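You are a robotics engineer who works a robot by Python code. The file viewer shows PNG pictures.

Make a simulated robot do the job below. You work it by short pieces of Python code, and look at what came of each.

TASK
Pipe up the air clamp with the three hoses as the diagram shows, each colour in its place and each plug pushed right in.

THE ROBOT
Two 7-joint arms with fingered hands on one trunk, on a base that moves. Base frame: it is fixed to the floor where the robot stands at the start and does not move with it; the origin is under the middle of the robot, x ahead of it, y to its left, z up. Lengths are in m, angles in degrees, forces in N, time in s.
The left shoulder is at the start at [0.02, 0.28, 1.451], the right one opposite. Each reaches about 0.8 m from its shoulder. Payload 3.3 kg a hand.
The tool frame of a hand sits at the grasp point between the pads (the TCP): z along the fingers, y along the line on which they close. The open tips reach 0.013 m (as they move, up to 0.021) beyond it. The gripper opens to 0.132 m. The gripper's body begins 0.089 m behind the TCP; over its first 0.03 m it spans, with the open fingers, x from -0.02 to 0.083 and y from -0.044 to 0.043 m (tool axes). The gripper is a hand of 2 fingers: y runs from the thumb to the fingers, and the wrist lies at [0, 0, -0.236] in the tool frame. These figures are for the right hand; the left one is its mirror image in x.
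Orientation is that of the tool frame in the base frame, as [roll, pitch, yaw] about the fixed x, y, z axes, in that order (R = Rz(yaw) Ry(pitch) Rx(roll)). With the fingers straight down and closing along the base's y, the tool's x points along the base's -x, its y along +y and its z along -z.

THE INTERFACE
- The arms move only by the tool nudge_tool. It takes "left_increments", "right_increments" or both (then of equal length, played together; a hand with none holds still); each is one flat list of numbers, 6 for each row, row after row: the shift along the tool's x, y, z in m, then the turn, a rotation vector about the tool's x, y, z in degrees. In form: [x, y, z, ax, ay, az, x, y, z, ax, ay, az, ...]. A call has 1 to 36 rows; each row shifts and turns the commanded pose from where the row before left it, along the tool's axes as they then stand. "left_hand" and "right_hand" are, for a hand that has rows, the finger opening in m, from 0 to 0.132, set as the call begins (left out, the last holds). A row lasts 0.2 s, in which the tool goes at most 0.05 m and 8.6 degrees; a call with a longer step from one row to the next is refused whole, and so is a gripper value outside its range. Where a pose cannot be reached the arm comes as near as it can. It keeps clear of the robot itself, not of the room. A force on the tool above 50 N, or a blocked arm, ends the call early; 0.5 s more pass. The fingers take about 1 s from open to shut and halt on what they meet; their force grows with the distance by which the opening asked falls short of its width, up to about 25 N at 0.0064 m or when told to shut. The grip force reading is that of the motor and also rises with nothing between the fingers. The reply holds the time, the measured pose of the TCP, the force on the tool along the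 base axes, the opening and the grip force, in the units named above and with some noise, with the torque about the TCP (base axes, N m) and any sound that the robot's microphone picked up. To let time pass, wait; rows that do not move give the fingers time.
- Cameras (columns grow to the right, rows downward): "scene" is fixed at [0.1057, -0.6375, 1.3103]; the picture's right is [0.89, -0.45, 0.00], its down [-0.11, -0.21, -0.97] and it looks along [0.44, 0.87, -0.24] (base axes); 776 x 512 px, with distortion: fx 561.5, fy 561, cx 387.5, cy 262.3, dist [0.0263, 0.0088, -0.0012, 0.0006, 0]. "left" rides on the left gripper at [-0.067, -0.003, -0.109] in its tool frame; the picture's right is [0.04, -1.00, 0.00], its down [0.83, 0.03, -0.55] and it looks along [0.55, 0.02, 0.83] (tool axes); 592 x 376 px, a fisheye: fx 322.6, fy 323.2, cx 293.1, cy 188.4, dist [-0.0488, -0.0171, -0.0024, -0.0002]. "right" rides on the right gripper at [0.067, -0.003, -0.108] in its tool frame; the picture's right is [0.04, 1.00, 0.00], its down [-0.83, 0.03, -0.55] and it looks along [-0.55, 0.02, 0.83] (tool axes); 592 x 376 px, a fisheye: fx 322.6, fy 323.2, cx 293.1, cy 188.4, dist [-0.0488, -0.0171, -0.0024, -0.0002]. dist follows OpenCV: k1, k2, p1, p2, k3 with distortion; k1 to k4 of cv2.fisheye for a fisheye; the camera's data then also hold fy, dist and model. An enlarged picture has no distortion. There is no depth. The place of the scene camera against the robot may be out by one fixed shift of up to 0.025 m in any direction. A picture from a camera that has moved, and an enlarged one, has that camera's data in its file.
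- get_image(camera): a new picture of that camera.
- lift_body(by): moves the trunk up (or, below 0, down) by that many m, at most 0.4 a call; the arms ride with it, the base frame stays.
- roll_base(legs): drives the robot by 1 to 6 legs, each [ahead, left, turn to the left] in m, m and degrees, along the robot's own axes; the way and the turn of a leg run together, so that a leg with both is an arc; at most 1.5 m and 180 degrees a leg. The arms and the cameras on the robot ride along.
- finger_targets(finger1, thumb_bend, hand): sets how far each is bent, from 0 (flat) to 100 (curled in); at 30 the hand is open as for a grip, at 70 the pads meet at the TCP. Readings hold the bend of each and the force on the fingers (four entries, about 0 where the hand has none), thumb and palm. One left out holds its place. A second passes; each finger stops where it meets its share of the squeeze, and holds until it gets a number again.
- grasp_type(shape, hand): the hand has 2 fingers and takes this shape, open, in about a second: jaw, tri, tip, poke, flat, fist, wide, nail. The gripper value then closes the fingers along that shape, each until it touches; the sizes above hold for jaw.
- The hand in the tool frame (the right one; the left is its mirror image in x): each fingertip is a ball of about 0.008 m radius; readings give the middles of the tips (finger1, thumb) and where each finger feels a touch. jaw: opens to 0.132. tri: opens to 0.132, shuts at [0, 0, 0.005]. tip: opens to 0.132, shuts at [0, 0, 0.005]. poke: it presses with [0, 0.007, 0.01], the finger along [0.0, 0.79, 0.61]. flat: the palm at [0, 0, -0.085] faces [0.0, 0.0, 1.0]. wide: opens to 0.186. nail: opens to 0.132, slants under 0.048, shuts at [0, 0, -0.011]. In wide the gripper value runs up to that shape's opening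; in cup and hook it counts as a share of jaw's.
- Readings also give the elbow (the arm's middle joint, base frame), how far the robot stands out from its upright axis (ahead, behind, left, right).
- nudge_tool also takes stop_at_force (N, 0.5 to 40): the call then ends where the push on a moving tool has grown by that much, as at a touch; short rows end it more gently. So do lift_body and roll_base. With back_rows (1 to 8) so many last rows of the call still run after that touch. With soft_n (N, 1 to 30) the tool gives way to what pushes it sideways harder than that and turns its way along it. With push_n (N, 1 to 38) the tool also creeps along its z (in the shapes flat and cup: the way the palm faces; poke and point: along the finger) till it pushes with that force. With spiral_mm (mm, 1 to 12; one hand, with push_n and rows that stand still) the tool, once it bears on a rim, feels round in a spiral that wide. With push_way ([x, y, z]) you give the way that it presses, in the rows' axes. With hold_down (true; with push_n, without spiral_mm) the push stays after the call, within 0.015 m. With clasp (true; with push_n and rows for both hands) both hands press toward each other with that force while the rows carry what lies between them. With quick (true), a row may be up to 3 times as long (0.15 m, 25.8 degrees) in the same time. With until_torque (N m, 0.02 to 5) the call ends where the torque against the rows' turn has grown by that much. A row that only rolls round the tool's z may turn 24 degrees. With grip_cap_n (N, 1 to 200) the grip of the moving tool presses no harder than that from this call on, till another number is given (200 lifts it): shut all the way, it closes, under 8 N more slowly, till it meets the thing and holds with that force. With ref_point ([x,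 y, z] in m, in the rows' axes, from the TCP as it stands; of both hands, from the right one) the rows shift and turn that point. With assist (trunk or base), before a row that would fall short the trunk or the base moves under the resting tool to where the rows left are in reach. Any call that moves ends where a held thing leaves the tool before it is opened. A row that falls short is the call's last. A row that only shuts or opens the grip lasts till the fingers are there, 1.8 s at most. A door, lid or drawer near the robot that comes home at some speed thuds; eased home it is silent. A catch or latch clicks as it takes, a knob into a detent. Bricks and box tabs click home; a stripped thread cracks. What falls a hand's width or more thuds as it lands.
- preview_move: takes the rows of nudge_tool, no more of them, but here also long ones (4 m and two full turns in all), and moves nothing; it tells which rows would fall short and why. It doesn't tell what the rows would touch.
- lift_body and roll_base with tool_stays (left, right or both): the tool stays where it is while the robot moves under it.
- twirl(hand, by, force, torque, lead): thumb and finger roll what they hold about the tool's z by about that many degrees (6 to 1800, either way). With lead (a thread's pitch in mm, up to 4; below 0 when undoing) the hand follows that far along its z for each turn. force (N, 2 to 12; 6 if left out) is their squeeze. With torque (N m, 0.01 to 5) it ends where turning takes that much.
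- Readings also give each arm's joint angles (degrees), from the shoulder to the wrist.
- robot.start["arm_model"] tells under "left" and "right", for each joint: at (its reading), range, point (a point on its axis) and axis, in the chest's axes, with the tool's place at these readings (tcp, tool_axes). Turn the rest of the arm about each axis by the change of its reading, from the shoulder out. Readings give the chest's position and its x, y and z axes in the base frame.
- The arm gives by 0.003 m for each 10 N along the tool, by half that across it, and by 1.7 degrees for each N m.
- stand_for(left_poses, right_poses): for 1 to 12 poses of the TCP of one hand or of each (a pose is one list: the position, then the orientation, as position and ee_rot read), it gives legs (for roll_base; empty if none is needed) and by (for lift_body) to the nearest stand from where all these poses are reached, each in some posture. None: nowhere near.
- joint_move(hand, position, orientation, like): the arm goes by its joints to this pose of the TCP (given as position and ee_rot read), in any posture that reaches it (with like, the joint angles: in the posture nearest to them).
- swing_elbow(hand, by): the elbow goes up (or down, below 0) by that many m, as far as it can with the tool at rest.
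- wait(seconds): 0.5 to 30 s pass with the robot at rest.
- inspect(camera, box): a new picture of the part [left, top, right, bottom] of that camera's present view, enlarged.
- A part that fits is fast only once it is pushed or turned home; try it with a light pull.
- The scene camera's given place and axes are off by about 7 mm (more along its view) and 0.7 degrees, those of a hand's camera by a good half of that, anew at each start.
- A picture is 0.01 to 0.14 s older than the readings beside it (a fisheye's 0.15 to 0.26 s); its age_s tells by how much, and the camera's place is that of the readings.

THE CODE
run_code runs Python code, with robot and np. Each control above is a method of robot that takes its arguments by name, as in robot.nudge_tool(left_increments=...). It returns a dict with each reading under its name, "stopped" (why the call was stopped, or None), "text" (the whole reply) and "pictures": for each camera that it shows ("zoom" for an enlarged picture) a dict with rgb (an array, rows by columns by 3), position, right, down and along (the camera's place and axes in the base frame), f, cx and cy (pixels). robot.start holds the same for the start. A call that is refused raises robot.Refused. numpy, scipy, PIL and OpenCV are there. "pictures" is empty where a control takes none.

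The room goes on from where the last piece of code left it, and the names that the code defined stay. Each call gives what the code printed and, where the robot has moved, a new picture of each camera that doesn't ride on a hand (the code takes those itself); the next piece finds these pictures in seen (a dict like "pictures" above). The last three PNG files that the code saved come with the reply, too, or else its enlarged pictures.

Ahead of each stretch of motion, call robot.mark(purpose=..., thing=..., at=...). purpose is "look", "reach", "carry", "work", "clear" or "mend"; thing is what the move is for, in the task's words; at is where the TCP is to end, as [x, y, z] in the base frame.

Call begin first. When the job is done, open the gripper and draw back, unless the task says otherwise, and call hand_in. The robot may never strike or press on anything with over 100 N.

Request:
begin()

```text
The code runs in /workdir/runs/start0.
time_s: 0.0
left_position: [0.343, 0.3271, 1.326]
left_ee_rot: [-180.0, -0.1, 180.0]
left_ft_force: [-0.1, -0.1, 0.2]
left_wrist_torque: [-0.01, -0.02, 0.02]
left_gripper_width: 0.1319
left_gripper_force: 0.0
left_shape: jaw
left_bend: [30.0, 30.0]
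left_finger forces: [0.0, 0.0, 0.0, 0.0, 0.1, 0.1]
left_fingertips: [[0.0003, 0.0728, 0.005], [-0.0006, -0.0753, 0.0053]]
left_joint angles: [-27.3, 143.9, 40.2, 114.0, -66.4, 40.5, -115.4]
left_elbow: [0.1533, 0.4384, 1.6584]
right_position: [0.3468, -0.0093, 1.3601]
right_ee_rot: [-179.9, -0.1, -179.9]
right_ft_force: [0.2, 0.5, 0.2]
right_wrist_torque: [-0.01, -0.04, 0.0]
right_gripper_width: 0.1318
right_gripper_force: 0.1
right_shape: jaw
right_bend: [30.0, 30.0]
right_finger forces: [0.0, 0.0, 0.0, 0.0, 0.1, 0.0]
right_fingertips: [[0.0001, 0.0743, 0.0051], [0.0005, -0.0742, 0.0045]]
right_joint angles: [133.9, -12.0, -103.0, 71.5, -83.8, 47.5, 81.1]
right_elbow: [0.2276, -0.191, 1.6403]
trunk travel left (down, up): [-0.732, 0.029]
robot x, y, heading: [-0.0009, -0.0016, 0.3]
stands out: [0.434, 0.28, 0.513, 0.34]
chest position: [0.0047, 0.0024, 1.4507]
chest axes: [[1.0, 0.0, -0.0033], [0.0, 1.0, -0.0017], [0.0033, 0.0017, 1.0]]
at 0 s; pictures: scene
```

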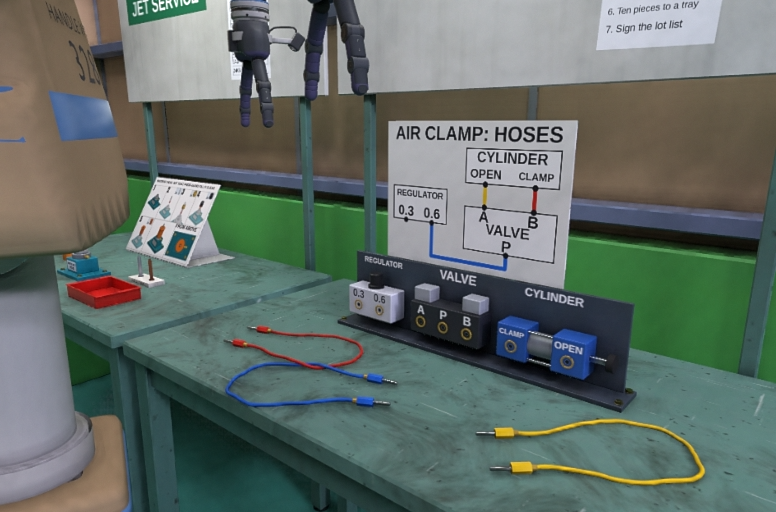

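```python
import numpy as np, cv2
from PIL import Image
print(robot.start.keys())
print({k:(v if k!='rgb' else v.shape) for k,v in robot.start['pictures']['scene'].items()})
print(robot.start['arm_model'])
def save(p,name):
    Image.fromarray(np.asarray(p['rgb']).astype(np.uint8)).save(name)
r=robot.inspect(camera='scene',box=[330,100,650,420]); save(r['pictures']['zoom'],'z1.png'); print(r['text'])
L0=robot.get_image(camera='left'); R0=robot.get_image(camera='right')
print(L0['pictures'].keys(), {k:(v if k!='rgb' else v.shape) for k,v in L0['pictures']['left'].items()})
save(L0['pictures']['left'],'l0.png'); save(R0['pictures']['right'],'r0.png')
```

```text
dict_keys(['stopped', 'text', 'time_s', 'left_position', 'left_ee_rot', 'left_ft_force', 'left_wrist_torque', 'left_gripper_width', 'left_gripper_force', 'left_shape', 'left_bend', 'left_finger forces', 'left_fingertips', 'left_joint angles', 'left_elbow', 'right_position', 'right_ee_rot', 'right_ft_force', 'right_wrist_torque', 'right_gripper_width', 'right_gripper_force', 'right_shape', 'right_bend', 'right_finger forces', 'right_fingertips', 'right_joint angles', 'right_elbow', 'trunk travel left (down, up)', 'robot x, y, heading', 'stands out', 'chest position', 'chest axes', 'pictures', 'arm_model'])
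{'position': array([ 0.1057, -0.6375,  1.3103]), 'right': array([ 0.8935, -0.4491,  0.    ]), 'down': array([-0.1077, -0.2142, -0.9708]), 'along': array([ 0.436 ,  0.8674, -0.2397]), 'f': 561.5, 'cx': 387.5, 'cy': 262.3, 'fy': 561.0, 'dist': array([ 0.0263,  0.0088, -0.0012,  0.0006,  0.    ]), 'model': 'radial', 'age_s': 0.024, 'rgb': (512, 776, 3)}
{'left': {'at': [-27.27, 143.89, 40.16, 113.98, -66.44, 40.49, -115.43], 'range': [[-66.0, 170.0], [-23.0, 147.0], [-147.0, 147.0], [2.0, 144.0], [-84.0, 84.0], [-115.0, 115.0], [-172.0, 172.0]], 'point': [[0.0154, 0.2117, 0.0013], [0.0154, 0.2778, 0.0014], [0.0475, 0.3292, 0.0643], [0.1466, 0.4343, 0.2109], [0.2908, 0.3019, 0.1695], [0.3326, 0.3218, 0.116], [0.3329, 0.322, 0.061]], 'axis': [[0.0, -1.0, -0.0017], [0.8903, 0.0008, -0.4553], [-0.3679, -0.5881, -0.7203], [0.3691, 0.6186, -0.6936], [-0.683, -0.3255, -0.6538], [-0.4302, 0.9028, -0.0001], [-0.0055, -0.0025, 1.0]], 'slides': [False, False, False, False, False, False, False], 'tcp': [0.3339, 0.3224, -0.1204], 'tool_axes': [[-1.0, -0.0008, -0.0055], [-0.0008, 1.0, 0.0025], [0.0055, 0.0025, -1.0]]}, 'right': {'at': [133.86, -12.04, -102.99, 71.51, -83.78, 47.54, 81.11], 'range': [[-66.0, 170.0], [-23.0, 147.0], [-147.0, 147.0], [2.0, 144.0], [-84.0, 84.0], [-115.0, 115.0], [-172.0, 172.0]], 'point': [[0.0154, -0.2166, 0.0006], [0.0154, -0.2826, 0.0005], [0.0768, -0.2645, 0.0599], [0.2204, -0.1952, 0.19], [0.2852, -0.0061, 0.1971], [0.337, -0.0141, 0.1496], [0.3373, -0.014, 0.0946]], 'axis': [[0.0, -1.0, -0.0017], [0.6951, 0.0012, -0.7189], [0.703, 0.2075, 0.6802], [-0.7111, 0.2188, 0.6682], [0.6635, -0.1055, 0.7407], [0.1542, 0.988, 0.0026], [0.0047, 0.0019, -1.0]], 'slides': [False, False, False, False, False, False, False], 'tcp': [0.3381, -0.0136, -0.0868], 'tool_axes':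 [[-1.0, -0.0003, -0.0047], [-0.0003, 1.0, 0.0019], [0.0047, 0.0019, -1.0]]}}
1.61 times; it has an f, cx and cy of its own
dict_keys(['left']) {'position': array([0.4098, 0.3248, 1.4356]), 'right': array([-0.0393, -0.9992,  0.0013]), 'down': array([-0.8321,  0.0335,  0.5537]), 'along': array([-0.5533,  0.0207, -0.8327]), 'f': 322.6, 'cx': 293.1, 'cy': 188.4, 'fy': 323.2, 'dist': array([-0.0488, -0.0171, -0.0024, -0.0002]), 'model': 'fisheye', 'age_s': 0.211, 'rgb': (376, 592, 3)}
at 0 s; pictures: z1.png, l0.png, r0.png
```

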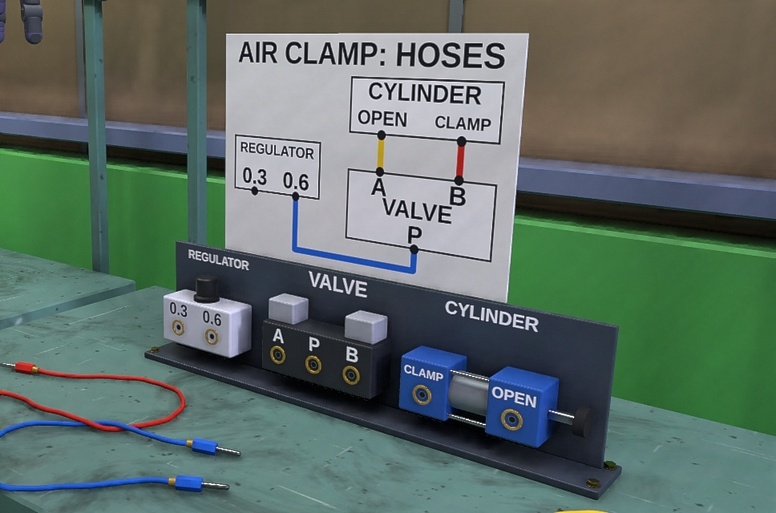

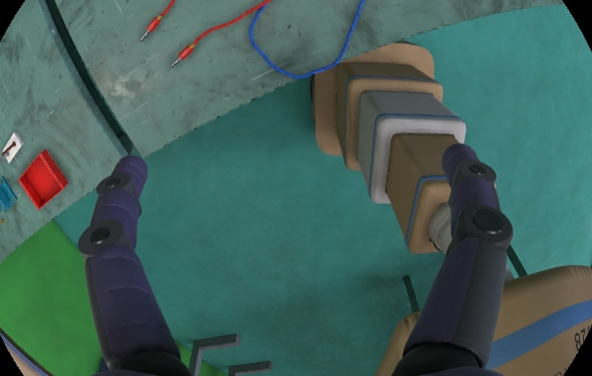

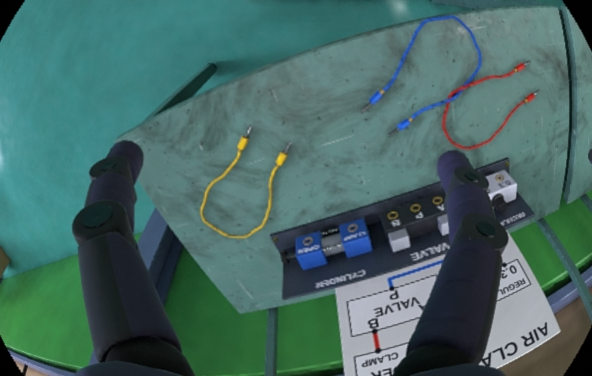

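```python
S0=robot.get_image(camera='scene')['pictures']['scene']
Z={}
def zoom(cam,box,name):
    r=robot.inspect(camera=cam,box=box); p=r['pictures']['zoom']; Z[name]=p; save(p,name+'.png')
    print(name,{k:(v if k!='rgb' else v.shape) for k,v in p.items()})
    return p
zoom('scene',[335,255,495,360],'sA')
zoom('scene',[480,300,640,405],'sB')
zoom('scene',[460,405,600,497],'sY')
```

```text
sA {'position': array([ 0.1057, -0.6375,  1.3103]), 'right': array([ 0.8935, -0.4491,  0.    ]), 'down': array([-0.1077, -0.2142, -0.9708]), 'along': array([ 0.436 ,  0.8674, -0.2397]), 'f': 2725.5, 'cx': 254.7, 'cy': 36.8, 'age_s': 0.024, 'rgb': (513, 776, 3)}
sB {'position': array([ 0.1057, -0.6375,  1.3103]), 'right': array([ 0.8935, -0.4491,  0.    ]), 'down': array([-0.1077, -0.2142, -0.9708]), 'along': array([ 0.436 ,  0.8674, -0.2397]), 'f': 2745.9, 'cx': -451.3, 'cy': -184.3, 'age_s': 0.024, 'rgb': (513, 776, 3)}
sY {'position': array([ 0.1057, -0.6375,  1.3103]), 'right': array([ 0.8935, -0.4491,  0.    ]), 'down': array([-0.1077, -0.2142, -0.9708]), 'along': array([ 0.436 ,  0.8674, -0.2397]), 'f': 3133.2, 'cx': -402.7, 'cy': -793.1, 'age_s': 0.024, 'rgb': (513, 776, 3)}
at 0 s; pictures: sA.png, sB.png, sY.png
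```

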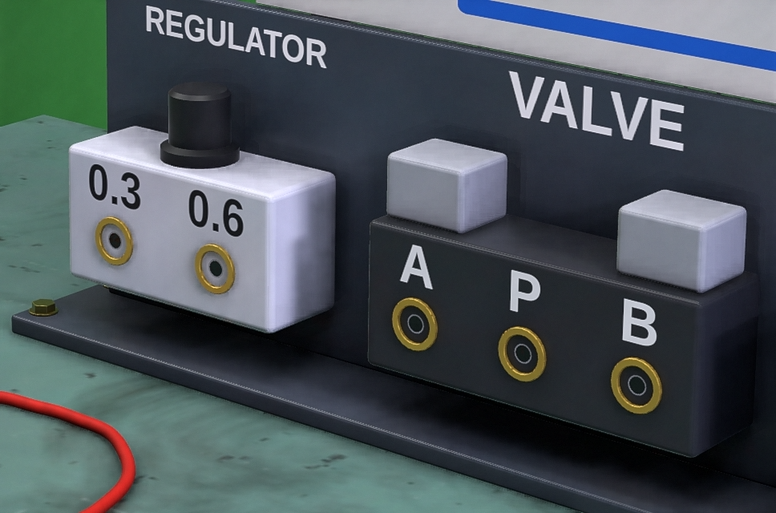

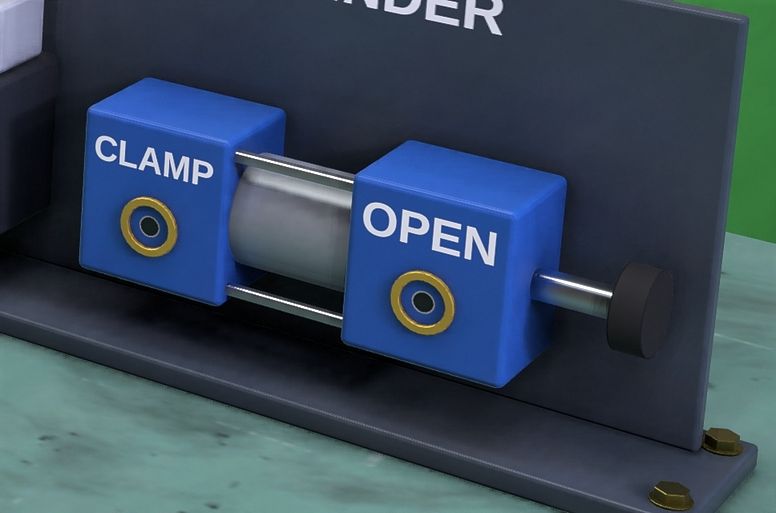

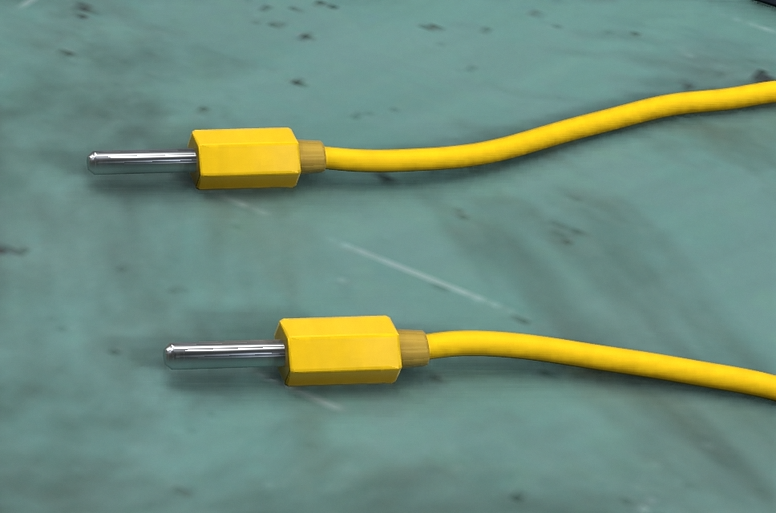

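```python
zoom('scene',[210,305,410,437],'sRB')
zoom('right',[350,5,560,155],'rRB')
zoom('right',[190,110,330,250],'rY')
```

```text
sRB {'position': array([ 0.1057, -0.6375,  1.3103]), 'right': array([ 0.8935, -0.4491,  0.    ]), 'down': array([-0.1077, -0.2142, -0.9708]), 'along': array([ 0.436 ,  0.8674, -0.2397]), 'f': 2182.2, 'cx': 688.4, 'cy': -166.0, 'age_s': 0.024, 'rgb': (513, 776, 3)}
rRB {'position': array([ 0.2813, -0.0118,  1.4688]), 'right': array([-4.230e-02,  9.992e-01,  3.000e-04]), 'down': array([0.8334, 0.0352, 0.5516]), 'along': array([ 0.5511,  0.0236, -0.8342]), 'f': 409.3, 'cx': -73.5, 'cy': 545.4, 'age_s': 0.162, 'rgb': (592, 592, 3)}
rY {'position': array([ 0.2813, -0.0118,  1.4688]), 'right': array([-4.230e-02,  9.992e-01,  3.000e-04]), 'down': array([0.8334, 0.0352, 0.5516]), 'along': array([ 0.5511,  0.0236, -0.8342]), 'f': 1286.5, 'cx': 439.5, 'cy': 332.6, 'age_s': 0.162, 'rgb': (592, 592, 3)}
at 0 s; pictures: sRB.png, rRB.png, rY.png
```

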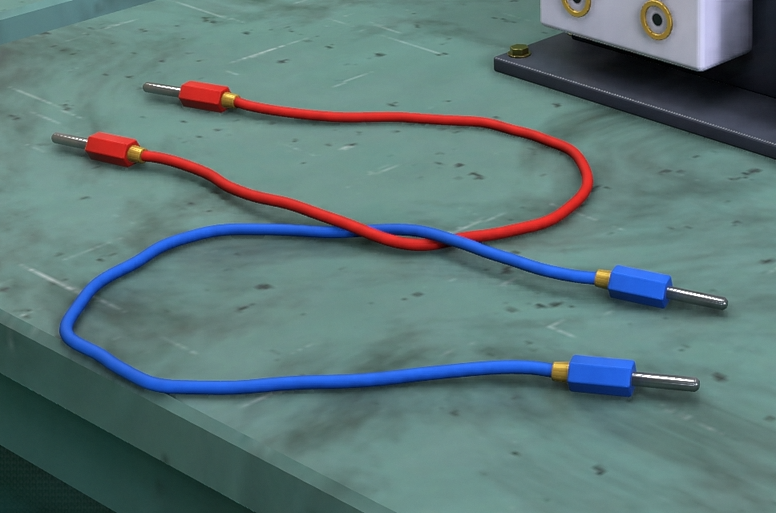

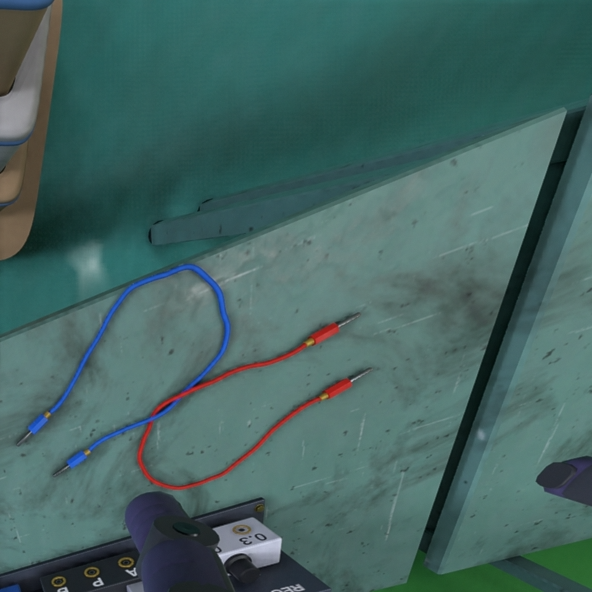

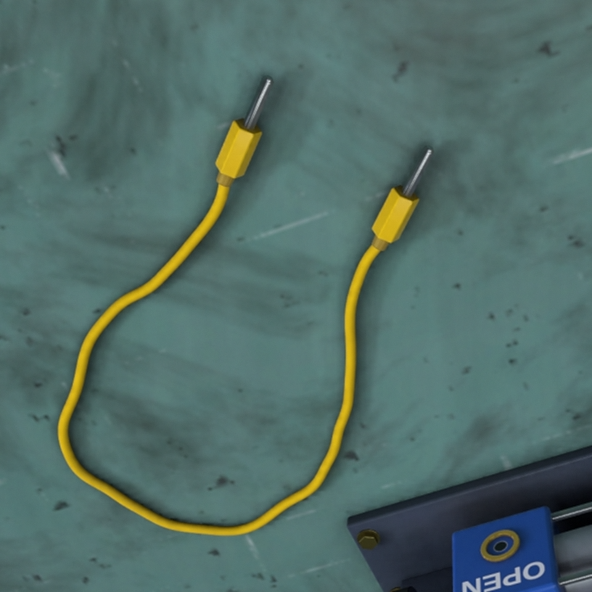

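```python
zoom('right',[270,180,450,300],'rP')
zoom('right',[400,140,540,240],'rP2')
zoom('left',[120,0,380,100],'lRB')
```

```text
rP {'position': array([ 0.2813, -0.0118,  1.4688]), 'right': array([-4.230e-02,  9.992e-01,  3.000e-04]), 'down': array([0.8334, 0.0352, 0.5516]), 'along': array([ 0.5511,  0.0236, -0.8342]), 'f': 919.5, 'cx': 68.8, 'cy': 123.3, 'age_s': 0.162, 'rgb': (592, 592, 3)}
rP2 {'position': array([ 0.2813, -0.0118,  1.4688]), 'right': array([-4.230e-02,  9.992e-01,  3.000e-04]), 'down': array([0.8334, 0.0352, 0.5516]), 'along': array([ 0.5511,  0.0236, -0.8342]), 'f': 855.4, 'cx': -296.4, 'cy': 289.9, 'age_s': 0.162, 'rgb': (592, 592, 3)}
lRB {'position': array([0.4098, 0.3248, 1.4356]), 'right': array([-0.0393, -0.9992,  0.0013]), 'down': array([-0.8321,  0.0335,  0.5537]), 'along': array([-0.5533,  0.0207, -0.8327]), 'f': 558.1, 'cx': 410.8, 'cy': 598.2, 'age_s': 0.211, 'rgb': (592, 592, 3)}
at 0 s; pictures: rP.png, rP2.png, lRB.png
```

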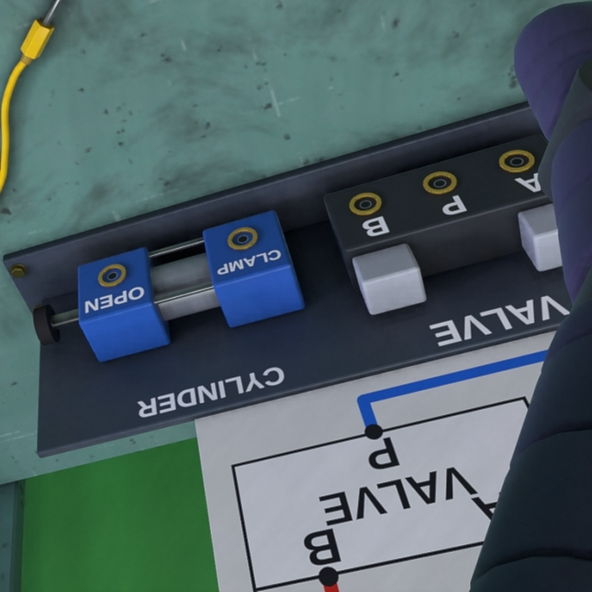

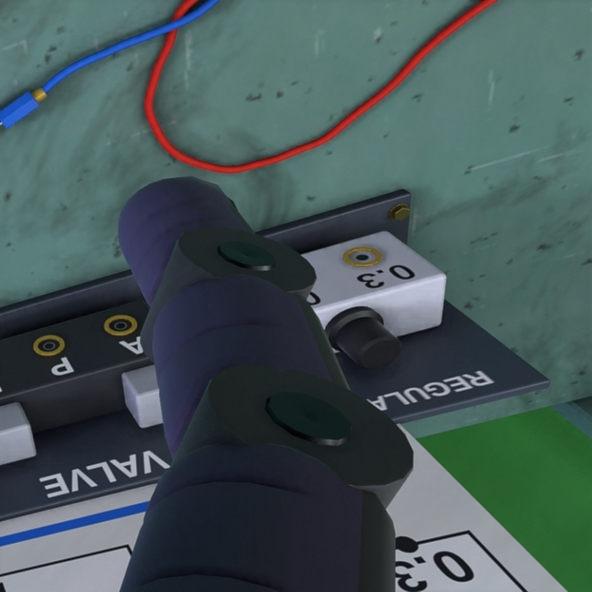

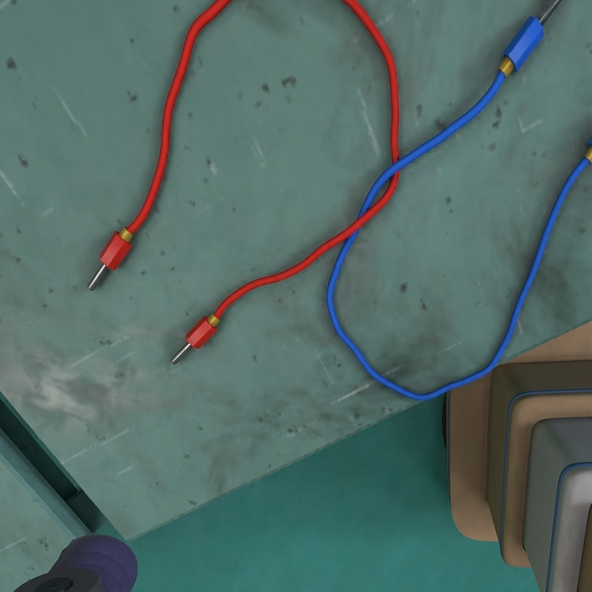

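```python
from scipy.spatial.transform import Rotation as Rot
from scipy.optimize import least_squares
np.set_printoptions(precision=4,suppress=True,linewidth=160)
def camR(p): return np.array([p['right'],p['down'],p['along']]).T
def ray_c(p,u,v):
    if 'dist' in p and p.get('dist') is not None:
        K=np.array([[p['f'],0,p['cx']],[0,p.get('fy',p['f']),p['cy']],[0,0,1.]])
        pt=np.array([[[u,v]]],float)
        if p['model']=='fisheye': x=cv2.fisheye.undistortPoints(pt,K,np.array(p['dist'],float))
        else: x=cv2.undistortPoints(pt,K,np.array(p['dist'],float))
        x=x.ravel(); d=np.array([x[0],x[1],1.])
    else: d=np.array([(u-p['cx'])/p['f'],(v-p['cy'])/p['f'],1.])
    return d/np.linalg.norm(d)
def ray(p,u,v):
    d=camR(p)@ray_c(p,u,v); return np.array(p['position']),d/np.linalg.norm(d)
def proj(p,X):
    x=camR(p).T@(np.array(X)-p['position'])
    if 'dist' in p and p.get('dist') is not None:
        K=np.array([[p['f'],0,p['cx']],[0,p.get('fy',p['f']),p['cy']],[0,0,1.]])
        if p['model']=='fisheye': o,_=cv2.fisheye.projectPoints(x.reshape(1,1,3),np.zeros(3),np.zeros(3),K,np.array(p['dist'],float))
        else: o,_=cv2.projectPoints(x.reshape(1,1,3),np.zeros(3),np.zeros(3),K,np.array(p['dist'],float))
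        return o.ravel()
    return np.array([p['cx']+p['f']*x[0]/x[2],p['cy']+p['f']*x[1]/x[2]])
def tri(rays):
    A=np.zeros((3,3));b=np.zeros(3)
    for o,d in rays:
        M=np.eye(3)-np.outer(d,d);A+=M;b+=M@o
    X=np.linalg.solve(A,b)
    return X,[round(1000*np.linalg.norm((np.eye(3)-np.outer(d,d))@(X-o)),1) for o,d in rays]
obs={
'p03':[('sA',114,241),('rP2',363,257)],
'A':[('sA',415,324),('rP2',120,325),('rP',517,161)],
'P':[('sA',522,354),('rP2',49,346),('rP',440,183)],
'B':[('sA',636,385),('rP',366,204)],
'CL':[('sB',149,227),('rP',243,238)],
'OP':[('sB',423,302),('rP',112,275),('rY',500,545)],
'y1tip':[('sY',165,356),('rY',269,79)],
'y1rear':[('sY',429,346),('rY',224,184)],
'y2tip':[('sY',88,162),('rY',430,150)],
'y2rear':[('sY',326,156),('rY',378,248)],
'r1tip':[('sRB',52,138),('rRB',359,314),('lRB',172,363)],
'r1rear':[('sRB',142,155),('rRB',305,345),('lRB',217,318)],
'r2tip':[('sRB',143,87),('rRB',371,369),('lRB',90,290)],
'r2rear':[('sRB',236,102),('rRB',320,398),('lRB',128,231)],
'b1tip':[('sRB',699,385),('rRB',17,444)],
'b1rear':[('sRB',553,370),('rRB',51,412)],
'b2tip':[('sRB',728,304),('rRB',54,475)],
'b2rear':[('sRB',596,278),('rRB',90,451),('lRB',504,72)],
'boltR':[('sB',671,492),('rY',368,539),('rP',17,271)],
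'boltL':[('sA',43,305),('rP2',400,212),('sRB',519,49)],
}
for k,v in obs.items():
    print(k,*tri([ray(Z[n],u,w) for n,u,w in v]))
```

```text
p03 [0.6081 0.5174 0.8975] [np.float64(1.7), np.float64(1.7)]
A [0.6791 0.348  0.8982] [np.float64(1.2), np.float64(0.5), np.float64(0.7)]
P [0.7022 0.2951 0.8982] [np.float64(0.4), np.float64(0.1), np.float64(0.4)]
B [0.7246 0.2419 0.8987] [np.float64(0.2), np.float64(0.2)]
CL [0.763  0.15   0.8989] [np.float64(0.1), np.float64(0.1)]
OP [0.8059 0.0468 0.9004] [np.float64(1.0), np.float64(0.4), np.float64(0.5)]
y1tip [ 0.5396 -0.088   0.8476] [np.float64(0.2), np.float64(0.2)]
y1rear [ 0.6008 -0.1141  0.8475] [np.float64(0.0), np.float64(0.0)]
y2tip [ 0.5762 -0.004   0.8467] [np.float64(0.3), np.float64(0.3)]
y2rear [ 0.6373 -0.0306  0.8463] [np.float64(0.3), np.float64(0.3)]
r1tip [0.3041 0.566  0.8439] [np.float64(1.1), np.float64(3.5), np.float64(2.6)]
r1rear [0.3429 0.5114 0.8468] [np.float64(0.8), np.float64(3.1), np.float64(2.4)]
r2tip [0.3699 0.625  0.8442] [np.float64(0.7), np.float64(3.5), np.float64(3.0)]
r2rear [0.4131 0.5752 0.844 ] [np.float64(1.0), np.float64(4.7), np.float64(3.8)]
b1tip [0.4986 0.1388 0.8462] [np.float64(2.3), np.float64(2.3)]
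b1rear [0.4475 0.1819 0.8454] [np.float64(2.4), np.float64(2.4)]
b2tip [0.5497 0.2092 0.8428] [np.float64(2.5), np.float64(2.5)]
b2rear [0.5032 0.2511 0.851 ] [np.float64(1.8), np.float64(4.1), np.float64(4.6)]
boltR [ 0.8484 -0.0336  0.8526] [np.float64(1.3), np.float64(0.5), np.float64(0.9)]
boltL [0.5924 0.571  0.8504] [np.float64(1.4), np.float64(2.8), np.float64(1.4)]
at 0 s; pictures: none, as the robot has not moved
```

```python
zoom('scene',[200,0,400,132],'sH')
zoom('scene',[0,280,350,511],'sT')
zoom('right',[225,115,300,175],'rY2')
for n in ['sRB']:
    pass
```

```text
sH {'position': array([ 0.1057, -0.6375,  1.3103]), 'right': array([ 0.8935, -0.4491,  0.    ]), 'down': array([-0.1077, -0.2142, -0.9708]), 'along': array([ 0.436 ,  0.8674, -0.2397]), 'f': 2188.5, 'cx': 727.4, 'cy': 1017.0, 'age_s': 0.024, 'rgb': (513, 776, 3)}
sT {'position': array([ 0.1057, -0.6375,  1.3103]), 'right': array([ 0.8935, -0.4491,  0.    ]), 'down': array([-0.1077, -0.2142, -0.9708]), 'along': array([ 0.436 ,  0.8674, -0.2397]), 'f': 1250.9, 'cx': 855.7, 'cy': -39.5, 'age_s': 0.024, 'rgb': (513, 776, 3)}
rY2 {'position': array([ 0.2813, -0.0118,  1.4688]), 'right': array([-0.0423,  0.9992,  0.0003]), 'down': array([0.8334, 0.0352, 0.5516]), 'along': array([ 0.5511,  0.0236, -0.8342]), 'f': 2208.4, 'cx': 513.9, 'cy': 602.2, 'age_s': 0.162, 'rgb': (592, 592, 3)}
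at 0 s; pictures: sH.png, sT.png, rY2.png
```

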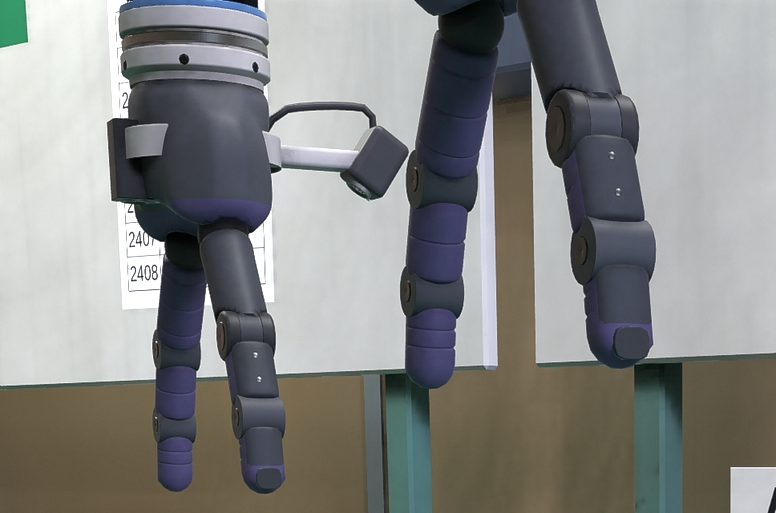

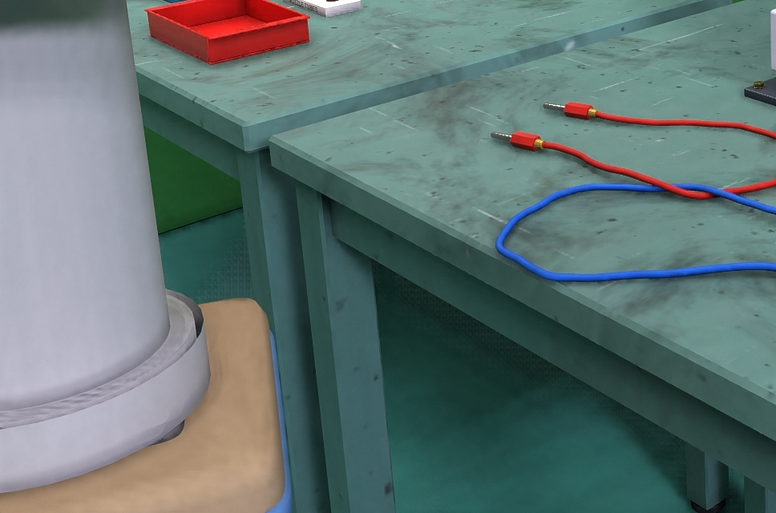

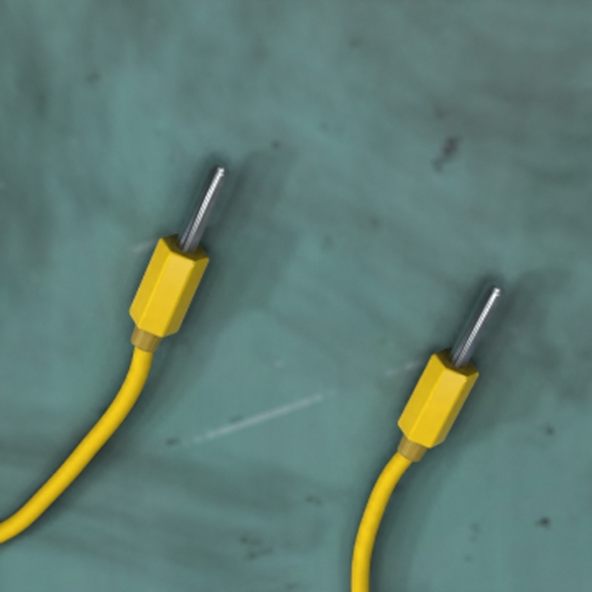

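```python
zoom('right',[95,130,165,200],'rTh')
zoom('right',[420,135,490,205],'rFi')
zoom('left',[295,30,480,260],'lCol')
```

```text
rTh {'position': array([ 0.2813, -0.0118,  1.4688]), 'right': array([-0.0423,  0.9992,  0.0003]), 'down': array([0.8334, 0.0352, 0.5516]), 'along': array([ 0.5511,  0.0236, -0.8342]), 'f': 1879.5, 'cx': 1387.9, 'cy': 460.0, 'age_s': 0.162, 'rgb': (592, 592, 3)}
rFi {'position': array([ 0.2813, -0.0118,  1.4688]), 'right': array([-0.0423,  0.9992,  0.0003]), 'down': array([0.8334, 0.0352, 0.5516]), 'along': array([ 0.5511,  0.0236, -0.8342]), 'f': 1903.8, 'cx': -798.0, 'cy': 425.9, 'age_s': 0.162, 'rgb': (592, 592, 3)}
lCol {'position': array([0.4098, 0.3248, 1.4356]), 'right': array([-0.0393, -0.9992,  0.0013]), 'down': array([-0.8321,  0.0335,  0.5537]), 'along': array([-0.5533,  0.0207, -0.8327]), 'f': 648.9, 'cx': 44.8, 'cy': 421.4, 'age_s': 0.211, 'rgb': (592, 592, 3)}
at 0 s; pictures: rTh.png, rFi.png, lCol.png
```

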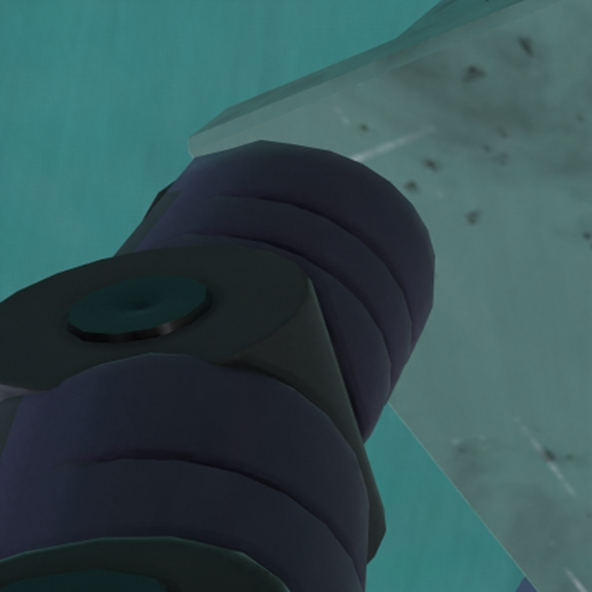

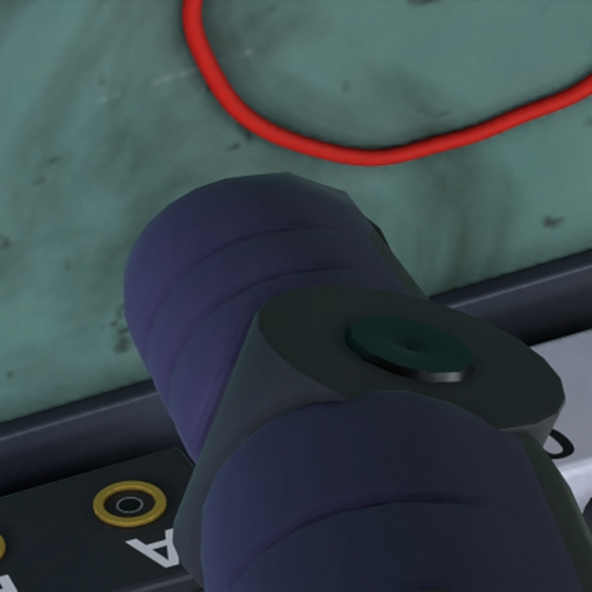

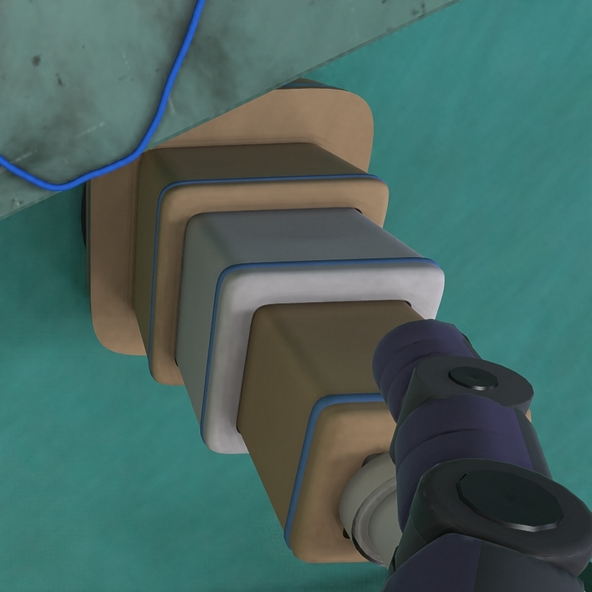

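```python
def on_z(p,u,v,z):
    o,d=ray(p,u,v); return o+d*(z-o[2])/d[2]
def on_plane(p,u,v,P0,n):
    o,d=ray(p,u,v); return o+d*((np.array(P0)-o)@n)/(d@n)
TH=np.radians(22.8); N=np.array([np.cos(TH),np.sin(TH),0]); Lf=np.array([-np.sin(TH),np.cos(TH),0]); UP=np.array([0,0,1.])
def pf(X): return np.array([X@N,X@Lf,X[2]])
def bf(n,l,z): return n*N+l*Lf+z*UP
zt=0.838
Rp=R0['pictures']['right']; Lp=L0['pictures']['left']
print('table corners',pf(on_z(Z['rRB'],566,110,zt)),pf(on_z(Z['sT'],270,137,zt)),pf(on_z(Z['rTh'],188,140,zt)),pf(on_z(Z['rRB'],0,338,zt)))
# column corners: assume symmetric (front-left corner x=y*k)
for nm,(a,b) in {'top':((318,398),(290,545)),'grey':((222,267),(203,440)),'low':((162,187),(148,370)),'grey_front':((222,267),(442,265)),'low_front':((162,187),(385,180)),'base':((372,95),(95,345))}.items():
    for z in np.arange(0.1,1.0,0.01):
        A_=on_z(Z['lCol'],*a,z);B_=on_z(Z['lCol'],*b,z)
        m=(A_+B_)/2
        c=m[1] if 'front' in nm else m[0]
        if abs(c)<0.004: print(nm,round(z,2),A_,B_)
# panel top, board
print('panel top R',tri([ray(Z['sB'],747,17),ray(Z['rP'],38,455)]))
print(pf(tri([ray(Z['sB'],747,17),ray(Z['rP'],38,455)])[0]))
print('board P dot',pf(tri([ray(S0,506,256),ray(Z['rP'],374,432)])[0]),'B dot',pf(tri([ray(S0,534,212),ray(Z['rP'],329,577)])[0]))
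print('board top',pf(on_plane(S0,578,121,bf(0.85,0,0),N)),pf(on_plane(S0,389,121,bf(0.85,0,0),N)))
F0=bf(0.761,0,0)
for nm,p,u,v in [('p06','sA',215,268),('valve top','sA',370,222),('valve bot','sA',369,360),('reg top','sA',70,145),('cyl top','sB',355,175),('cylbot','sB',343,340),('ringL','sB',391,300),('ringR','sB',455,303),('holeL','sB',412,301),('holeR','sB',435,302)]:
    print(nm,pf(on_plane(Z[p],u,v,F0,N)))
print('solenoid',pf(tri([ray(Z['sA'],700,225),ray(Z['rP'],356,258)])[0]))
print('knob',pf(tri([ray(Z['sA'],200,90),ray(Z['rP2'],380,350)])[0]))
# plug dims
for u,v in [(221,167),(188,250),(159,238),(208,257),(129,313),(177,333),(143,348)]:
    print((u,v),on_z(Z['rY2'],u,v,0.847))
```

```text
table corners [0.3566 0.5826 0.838 ] [0.3622 0.5809 0.838 ] [ 0.3647 -0.6233  0.838 ] [ 0.3587 -0.0498  0.838 ]
top 0.93 [0.0895 0.0868 0.93  ] [-0.0957  0.081   0.93  ]
grey 0.69 [0.1267 0.1236 0.69  ] [-0.126   0.1221  0.69  ]
low 0.43 [0.1567 0.1574 0.43  ] [-0.1566  0.1632  0.43  ]
grey_front 0.7 [0.1305 0.1263 0.7   ] [ 0.1227 -0.1316  0.7   ]
grey_front 0.71 [0.1343 0.129  0.71  ] [ 0.1266 -0.1254  0.71  ]
low_front 0.45 [0.1618 0.1607 0.45  ] [ 0.1588 -0.1648  0.45  ]
low_front 0.46 [0.1643 0.1624 0.46  ] [ 0.1613 -0.1598  0.46  ]
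base 0.17 [ 0.2337 -0.245   0.17  ] [-0.2364  0.2395  0.17  ]
base 0.18 [ 0.235  -0.2405  0.18  ] [-0.2313  0.2401  0.18  ]
panel top R (array([ 0.8908, -0.0093,  1.0133]), [np.float64(1.4), np.float64(1.4)])
[ 0.8176 -0.3538  1.0133]
board P dot [ 0.8222 -0.1058  1.057 ] B dot [ 0.8219 -0.1591  1.1499]
board top [ 0.85   -0.2166  1.3135] [0.85   0.2211 1.3156]
p06 [0.761  0.1739 0.8991]
valve top [0.761  0.0822 0.9407]
valve bot [0.761  0.0819 0.8758]
reg top [0.761  0.2676 0.9414]
cyl top [ 0.761  -0.2392  0.9413]
cylbot [ 0.761  -0.2393  0.876 ]
ringL [ 0.761  -0.2564  0.8969]
ringR [ 0.761  -0.2802  0.9026]
holeL [ 0.761  -0.2643  0.8988]
holeR [ 0.761  -0.2729  0.9009]
solenoid [ 0.7493 -0.0858  0.9736]
knob [0.7856 0.2084 0.9734]
(221, 167) [ 0.5401 -0.0882  0.847 ]
(188, 250) [ 0.5675 -0.0991  0.847 ]
(159, 238) [ 0.5639 -0.1078  0.847 ]
(208, 257) [ 0.5695 -0.0931  0.847 ]
(129, 313) [ 0.5895 -0.1182  0.847 ]
(177, 333) [ 0.5958 -0.1036  0.847 ]
(143, 348) [ 0.6015 -0.1145  0.847 ]
at 0 s; pictures: none, as the robot has not moved
```

```python
AM=robot.start['arm_model']
def rv(ax,deg):
    ax=np.array(ax,float); return Rot.from_rotvec(ax/np.linalg.norm(ax)*np.radians(deg)).as_matrix()
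def rodr(a,t):
    K=np.array([[0,-a[2],a[1]],[a[2],0,-a[0]],[-a[1],a[0],0]]); return np.eye(3)+np.sin(t)*K+(1-np.cos(t))*K@K
class Arm:
    def __init__(s,h):
        m=AM[h]; s.at=np.array(m['at']); s.rng=np.array(m['range']); s.pt=np.array(m['point']); s.ax=np.array([np.array(a)/np.linalg.norm(a) for a in m['axis']]); s.tcp=np.array(m['tcp']); s.R0=np.array(m['tool_axes']).T
        u,_,vt=np.linalg.svd(s.R0); s.R0=u@vt
    def fk(s,q,full=False):
        R=np.eye(3);t=np.zeros(3);P=[];A=[]
        for i in range(7):
            p=R@s.pt[i]+t;a=R@s.ax[i];P.append(p);A.append(a)
            Ri=rodr(a,np.radians(q[i]-s.at[i])); R=Ri@R; t=Ri@(t-p)+p
        X=R@s.tcp+t; Rt=R@s.R0
        return (X,Rt,np.array(P),np.array(A)) if full else (X,Rt)
    def ik(s,X,Rt,q0,it=60,center=0.0):
        q=np.array(q0,float); mid=s.rng.mean(1); half=(s.rng[:,1]-s.rng[:,0])/2
        for k in range(it):
            x,R,P,A=s.fk(q,True)
            e=np.r_[X-x,0.25*Rot.from_matrix(Rt@R.T).as_rotvec()]
            J=np.vstack([np.cross(A,x-P).T,0.25*A.T])
            u=(q-mid)/half
            w=np.ones(7)
            for rep in range(3):
                Jw=J*w; Ji=Jw.T@np.linalg.inv(Jw@Jw.T+1e-4*np.eye(6))
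                dq=w*(Ji@e)
                if center and k<it-8: dq+=w*((np.eye(7)-Ji@Jw)@(-center*u**5))
                hit=((q+np.degrees(dq)>s.rng[:,1]-1)&(dq>0)|(q+np.degrees(dq)<s.rng[:,0]+1)&(dq<0))&(w>0.5)
                if not hit.any(): break
                w[hit]=0.15
            m=np.abs(dq).max()
            if m>0.3: dq*=0.3/m
            q=np.clip(q+np.degrees(dq),s.rng[:,0]+1,s.rng[:,1]-1)
            if not center and np.linalg.norm(e)<1e-4: break
        x,R=s.fk(q)
        return q,np.linalg.norm(np.r_[X-x,0.25*Rot.from_matrix(Rt@R.T).as_rotvec()])
    def margin(s,q): return np.minimum(q-s.rng[:,0],s.rng[:,1]-q).min()
AR=Arm('right');AL=Arm('left')
def toolR(yaw,tilt,hand='right'):
    # plug direction yaw (base deg); fingers lean forward along the plug by tilt
    d=np.array([np.cos(np.radians(yaw)),np.sin(np.radians(yaw)),0]); t=np.radians(tilt)
    z=-UP*np.cos(t)+d*np.sin(t); f=d*np.cos(t)+UP*np.sin(t)
    x=-f if hand=='right' else f
    return np.array([x,np.cross(z,x),z]).T
def eul(R): return Rot.from_matrix(R).as_euler('xyz',degrees=True)
def Rof(e): return Rot.from_euler('xyz',e,degrees=True).as_matrix()
PT={k:tri([ray(Z[n],u,w) for n,u,w in v])[0] for k,v in obs.items()}
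PT['p06']=bf(0.761,0.1739,0.898)
def plugpose(k):
    d=PT[k+'tip']-PT[k+'rear']; d[2]=0; d/=np.linalg.norm(d)
    c=(PT[k+'tip']+PT[k+'rear'])/2-d*0.0115; c[2]=0.852
    return c,np.degrees(np.arctan2(d[1],d[0]))
def targets(tilt):
    T={}
    for k in ['b1','b2','r1','r2','y1','y2']:
        c,y=plugpose(k); T[k]=(c,toolR(y,tilt))
    for k in ['p06','A','P','B','CL','OP']:
        T[k]=(PT[k]-N*0.014,toolR(22.8,tilt))
    return T
for k in ['b1','b2','r1','r2','y1','y2']: print(k,plugpose(k))
rng_=np.random.default_rng(0)
def best(arm,X,R,stand,n=6):
    bn,bl,hd,dz=stand; Rb=rv(UP,22.8+hd); c=bf(bn,bl,1.4507+dz)
    Xc=Rb.T@(X-c);Rc=Rb.T@R; out=[]
    for i in range(n):
        q0=np.array([40,30,0,70,0,0,rng_.uniform(-150,150)])+rng_.normal(0,25,7) if i else arm.at
        q,e=arm.ik(Xc,Rc,np.clip(q0,arm.rng[:,0]+2,arm.rng[:,1]-2),center=0.5)
        out.append((e>0.002,-arm.margin(q) if e<0.002 else e,q,e))
    out.sort(key=lambda a:a[:2]); return out[0][2],out[0][3]
import time
T=targets(20)
for st in [(0.19,0.22,0,-0.15),(0.19,0.22,25,-0.15)]:
    print(st)
    for k,(X,R) in T.items():
        q,e=best(AR,X,R,st); print('  ',k,q.round(0),round(e,4),round(AR.margin(q)))
```

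```text
b1 (array([0.4643, 0.1678, 0.852 ]), np.float64(-40.14388503602848))
b2 (array([0.518 , 0.2379, 0.852 ]), np.float64(-42.05973122776186))
r1 (array([0.3301, 0.5294, 0.852 ]), np.float64(125.43965396919118))
r2 (array([0.399 , 0.5914, 0.852 ]), np.float64(130.9829693974297))
y1 (array([ 0.5808, -0.1055,  0.852 ]), np.float64(156.92533361885793))
y2 (array([ 0.6173, -0.0219,  0.852 ]), np.float64(156.47208214878734))
(0.19, 0.22, 0, -0.15)
   b1 [  82.   11. -124.  108.  -78.  -24.  164.] 0.0 6
   b2 [  22.    8.  -42.   92.    2. -108.   11.] 0.0 7
   r1 [ 65. -22. -95.  38. -60.  -4. -44.] 0.0388 1
   r2 [  73.  -22. -146.   22.  -22.   41.   -9.] 0.1566 1
   y1 [  77.   45. -138.   35.  -59.   51. -136.] 0.0 9
   y2 [ 54.  20.  16.  17.  56. -96.  54.] 0.0 15
   p06 [ 58. -15. -35.  30. -28. -67. -28.] 0.0 8
   A [ 50.   2. -26.  51. -52. -71. -18.] 0.0 25
   P [ 45.   6. -14.  58. -50. -76. -30.] 0.0 29
   B [ 36.   2.   0.  67. -16. -84. -75.] 0.0 25
   CL [ 40.  12.  12.  59. -38. -79. -68.] 0.0 35
   OP [ 50.  25.  12.  36. -40. -67. -76.] 0.0 34
(0.19, 0.22, 25, -0.15)
   b1 [ -24.   26.  -16.  133.   -8. -111.   30.] 0.0 4
   b2 [  -5.   22.  -21.  119.    1. -114.   21.] 0.0031 1
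   r1 [ 65.   9. -93.  84. -59. -20. -13.] 0.0 25
   r2 [ 69.  -1. -91.  47. -59.  -2. -40.] 0.0 22
   y1 [   0.   95.  -70.   73.  -33.   38. -121.] 0.0 51
   y2 [  37.   87.  -80.   69.  -59.   28. -126.] 0.0 25
   p06 [ 24.   7. -16.  89.   1. -96. -53.] 0.0 19
   A [ 77.  50. -97.  96. -66. -29.  68.] 0.0 18
   P [ 71.  60. -91.  99. -64. -29.  58.] 0.0 20
   B [ 63.  70. -82. 100. -61. -27.  48.] 0.0 23
   CL [ 48.  83. -71.  95. -51. -18.  31.] 0.0 33
   OP [ 20.  90. -52.  80. -40.  -1.  17.] 0.0 44
at 0 s; pictures: none, as the robot has not moved
```

```python
T=targets(18)
try:
    r=robot.stand_for(right_poses=[list(X)+list(eul(R)) for X,R in T.values()]); print(r['text'])
except Exception as e: print('ERR',e)
def interp(X0,R0_,X1,R1,n,turn=None):
    out=[]
    for s in np.linspace(0,1,n+1)[1:]:
        out.append((X0+(X1-X0)*s, Rot.from_rotvec(Rot.from_matrix(R1@R0_.T).as_rotvec()*s).as_matrix()@R0_))
    return out
seq=['b2','p06','b1','P','r1','B','r2','CL','y2','OP','y1','A']
yawT={k:plugpose(k)[1] for k in ['b1','b2','r1','r2','y1','y2']}; yawT.update({k:22.8 for k in ['p06','A','P','B','CL','OP']})
def simulate(st,tilt=18,verbose=False,seq=seq):
    bn,bl,hd,dz=st; Rb=rv(UP,22.8+hd); c=bf(bn,bl,1.4507+dz)
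    q=AR.at.copy(); X,R=AR.fk(q); X=Rb@X+c; yaw=22.8+hd; tl=0; worst=99; emax=0
    for k in seq:
        X1=T[k][0]; y1=yawT[k]
        for s in np.linspace(0,1,5)[1:]:
            Xs=X+(X1-X)*s; Rs=toolR(yaw+(y1-yaw)*s,tl+(tilt-tl)*s)
            q,e=AR.ik(Rb.T@(Xs-c),Rb.T@Rs,q,it=16,center=0.4)
            worst=min(worst,AR.margin(q)); emax=max(emax,e)
        X=X1;yaw=y1;tl=tilt
        if verbose:
            x,_,P,_=AR.fk(q,True); print('  ',k,q.round(0),round(e,4),round(AR.margin(q)),'elbow',pf(Rb@P[3]+c).round(2))
    return worst,emax
t0=time.time(); print(simulate((0.19,0.22,25,-0.15),verbose=True),time.time()-t0)
```

```text
legs: [[0.15, 0.15, 0.0], [0.0, 0.0, 90.0]]
by: -0.1
   b2 [  78.   35. -118.  115.  -81.  -26.  171.] 0.0149 1 elbow [ 0.61 -0.06  1.24]
   p06 [  83.   26. -106.   79.  -67.  -20.   77.] 0.0 17 elbow [ 0.61 -0.01  1.26]
   b1 [  72.   40. -121.  131.  -83.  -37.  171.] 0.0642 1 elbow [ 0.6  -0.09  1.21]
   P [ 76.  59. -98.  97. -63. -25.  59.] 0.0 21 elbow [ 0.57 -0.17  1.26]
   r1 [ 68.   7. -97.  82. -59. -18. -10.] 0.0 25 elbow [0.57 0.08 1.19]
   B [ 66.  69. -85.  97. -62. -24.  48.] 0.0 22 elbow [ 0.54 -0.22  1.25]
   r2 [ 71.  -3. -97.  46. -58.   1. -36.] 0.0 20 elbow [0.55 0.12 1.21]
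   CL [ 54.  81. -76.  93. -54. -16.  31.] 0.0 30 elbow [ 0.5  -0.26  1.27]
   y2 [  27.   89.  -72.   74.  -56.   25. -123.] 0.0 28 elbow [ 0.47 -0.28  1.27]
   OP [ 32.  88. -59.  77. -45.  -0.  15.] 0.0 39 elbow [ 0.47 -0.28  1.28]
   y1 [ -11.   98.  -64.   78.  -23.   36. -115.] 0.0 49 elbow [ 0.46 -0.29  1.31]
   A [ 72.  49. -88.  93. -71. -29.  64.] 0.0 13 elbow [ 0.59 -0.13  1.24]
(np.float64(1.0), np.float64(0.06420306413997198)) 0.7641587257385254
at 0 s; pictures: scene
```

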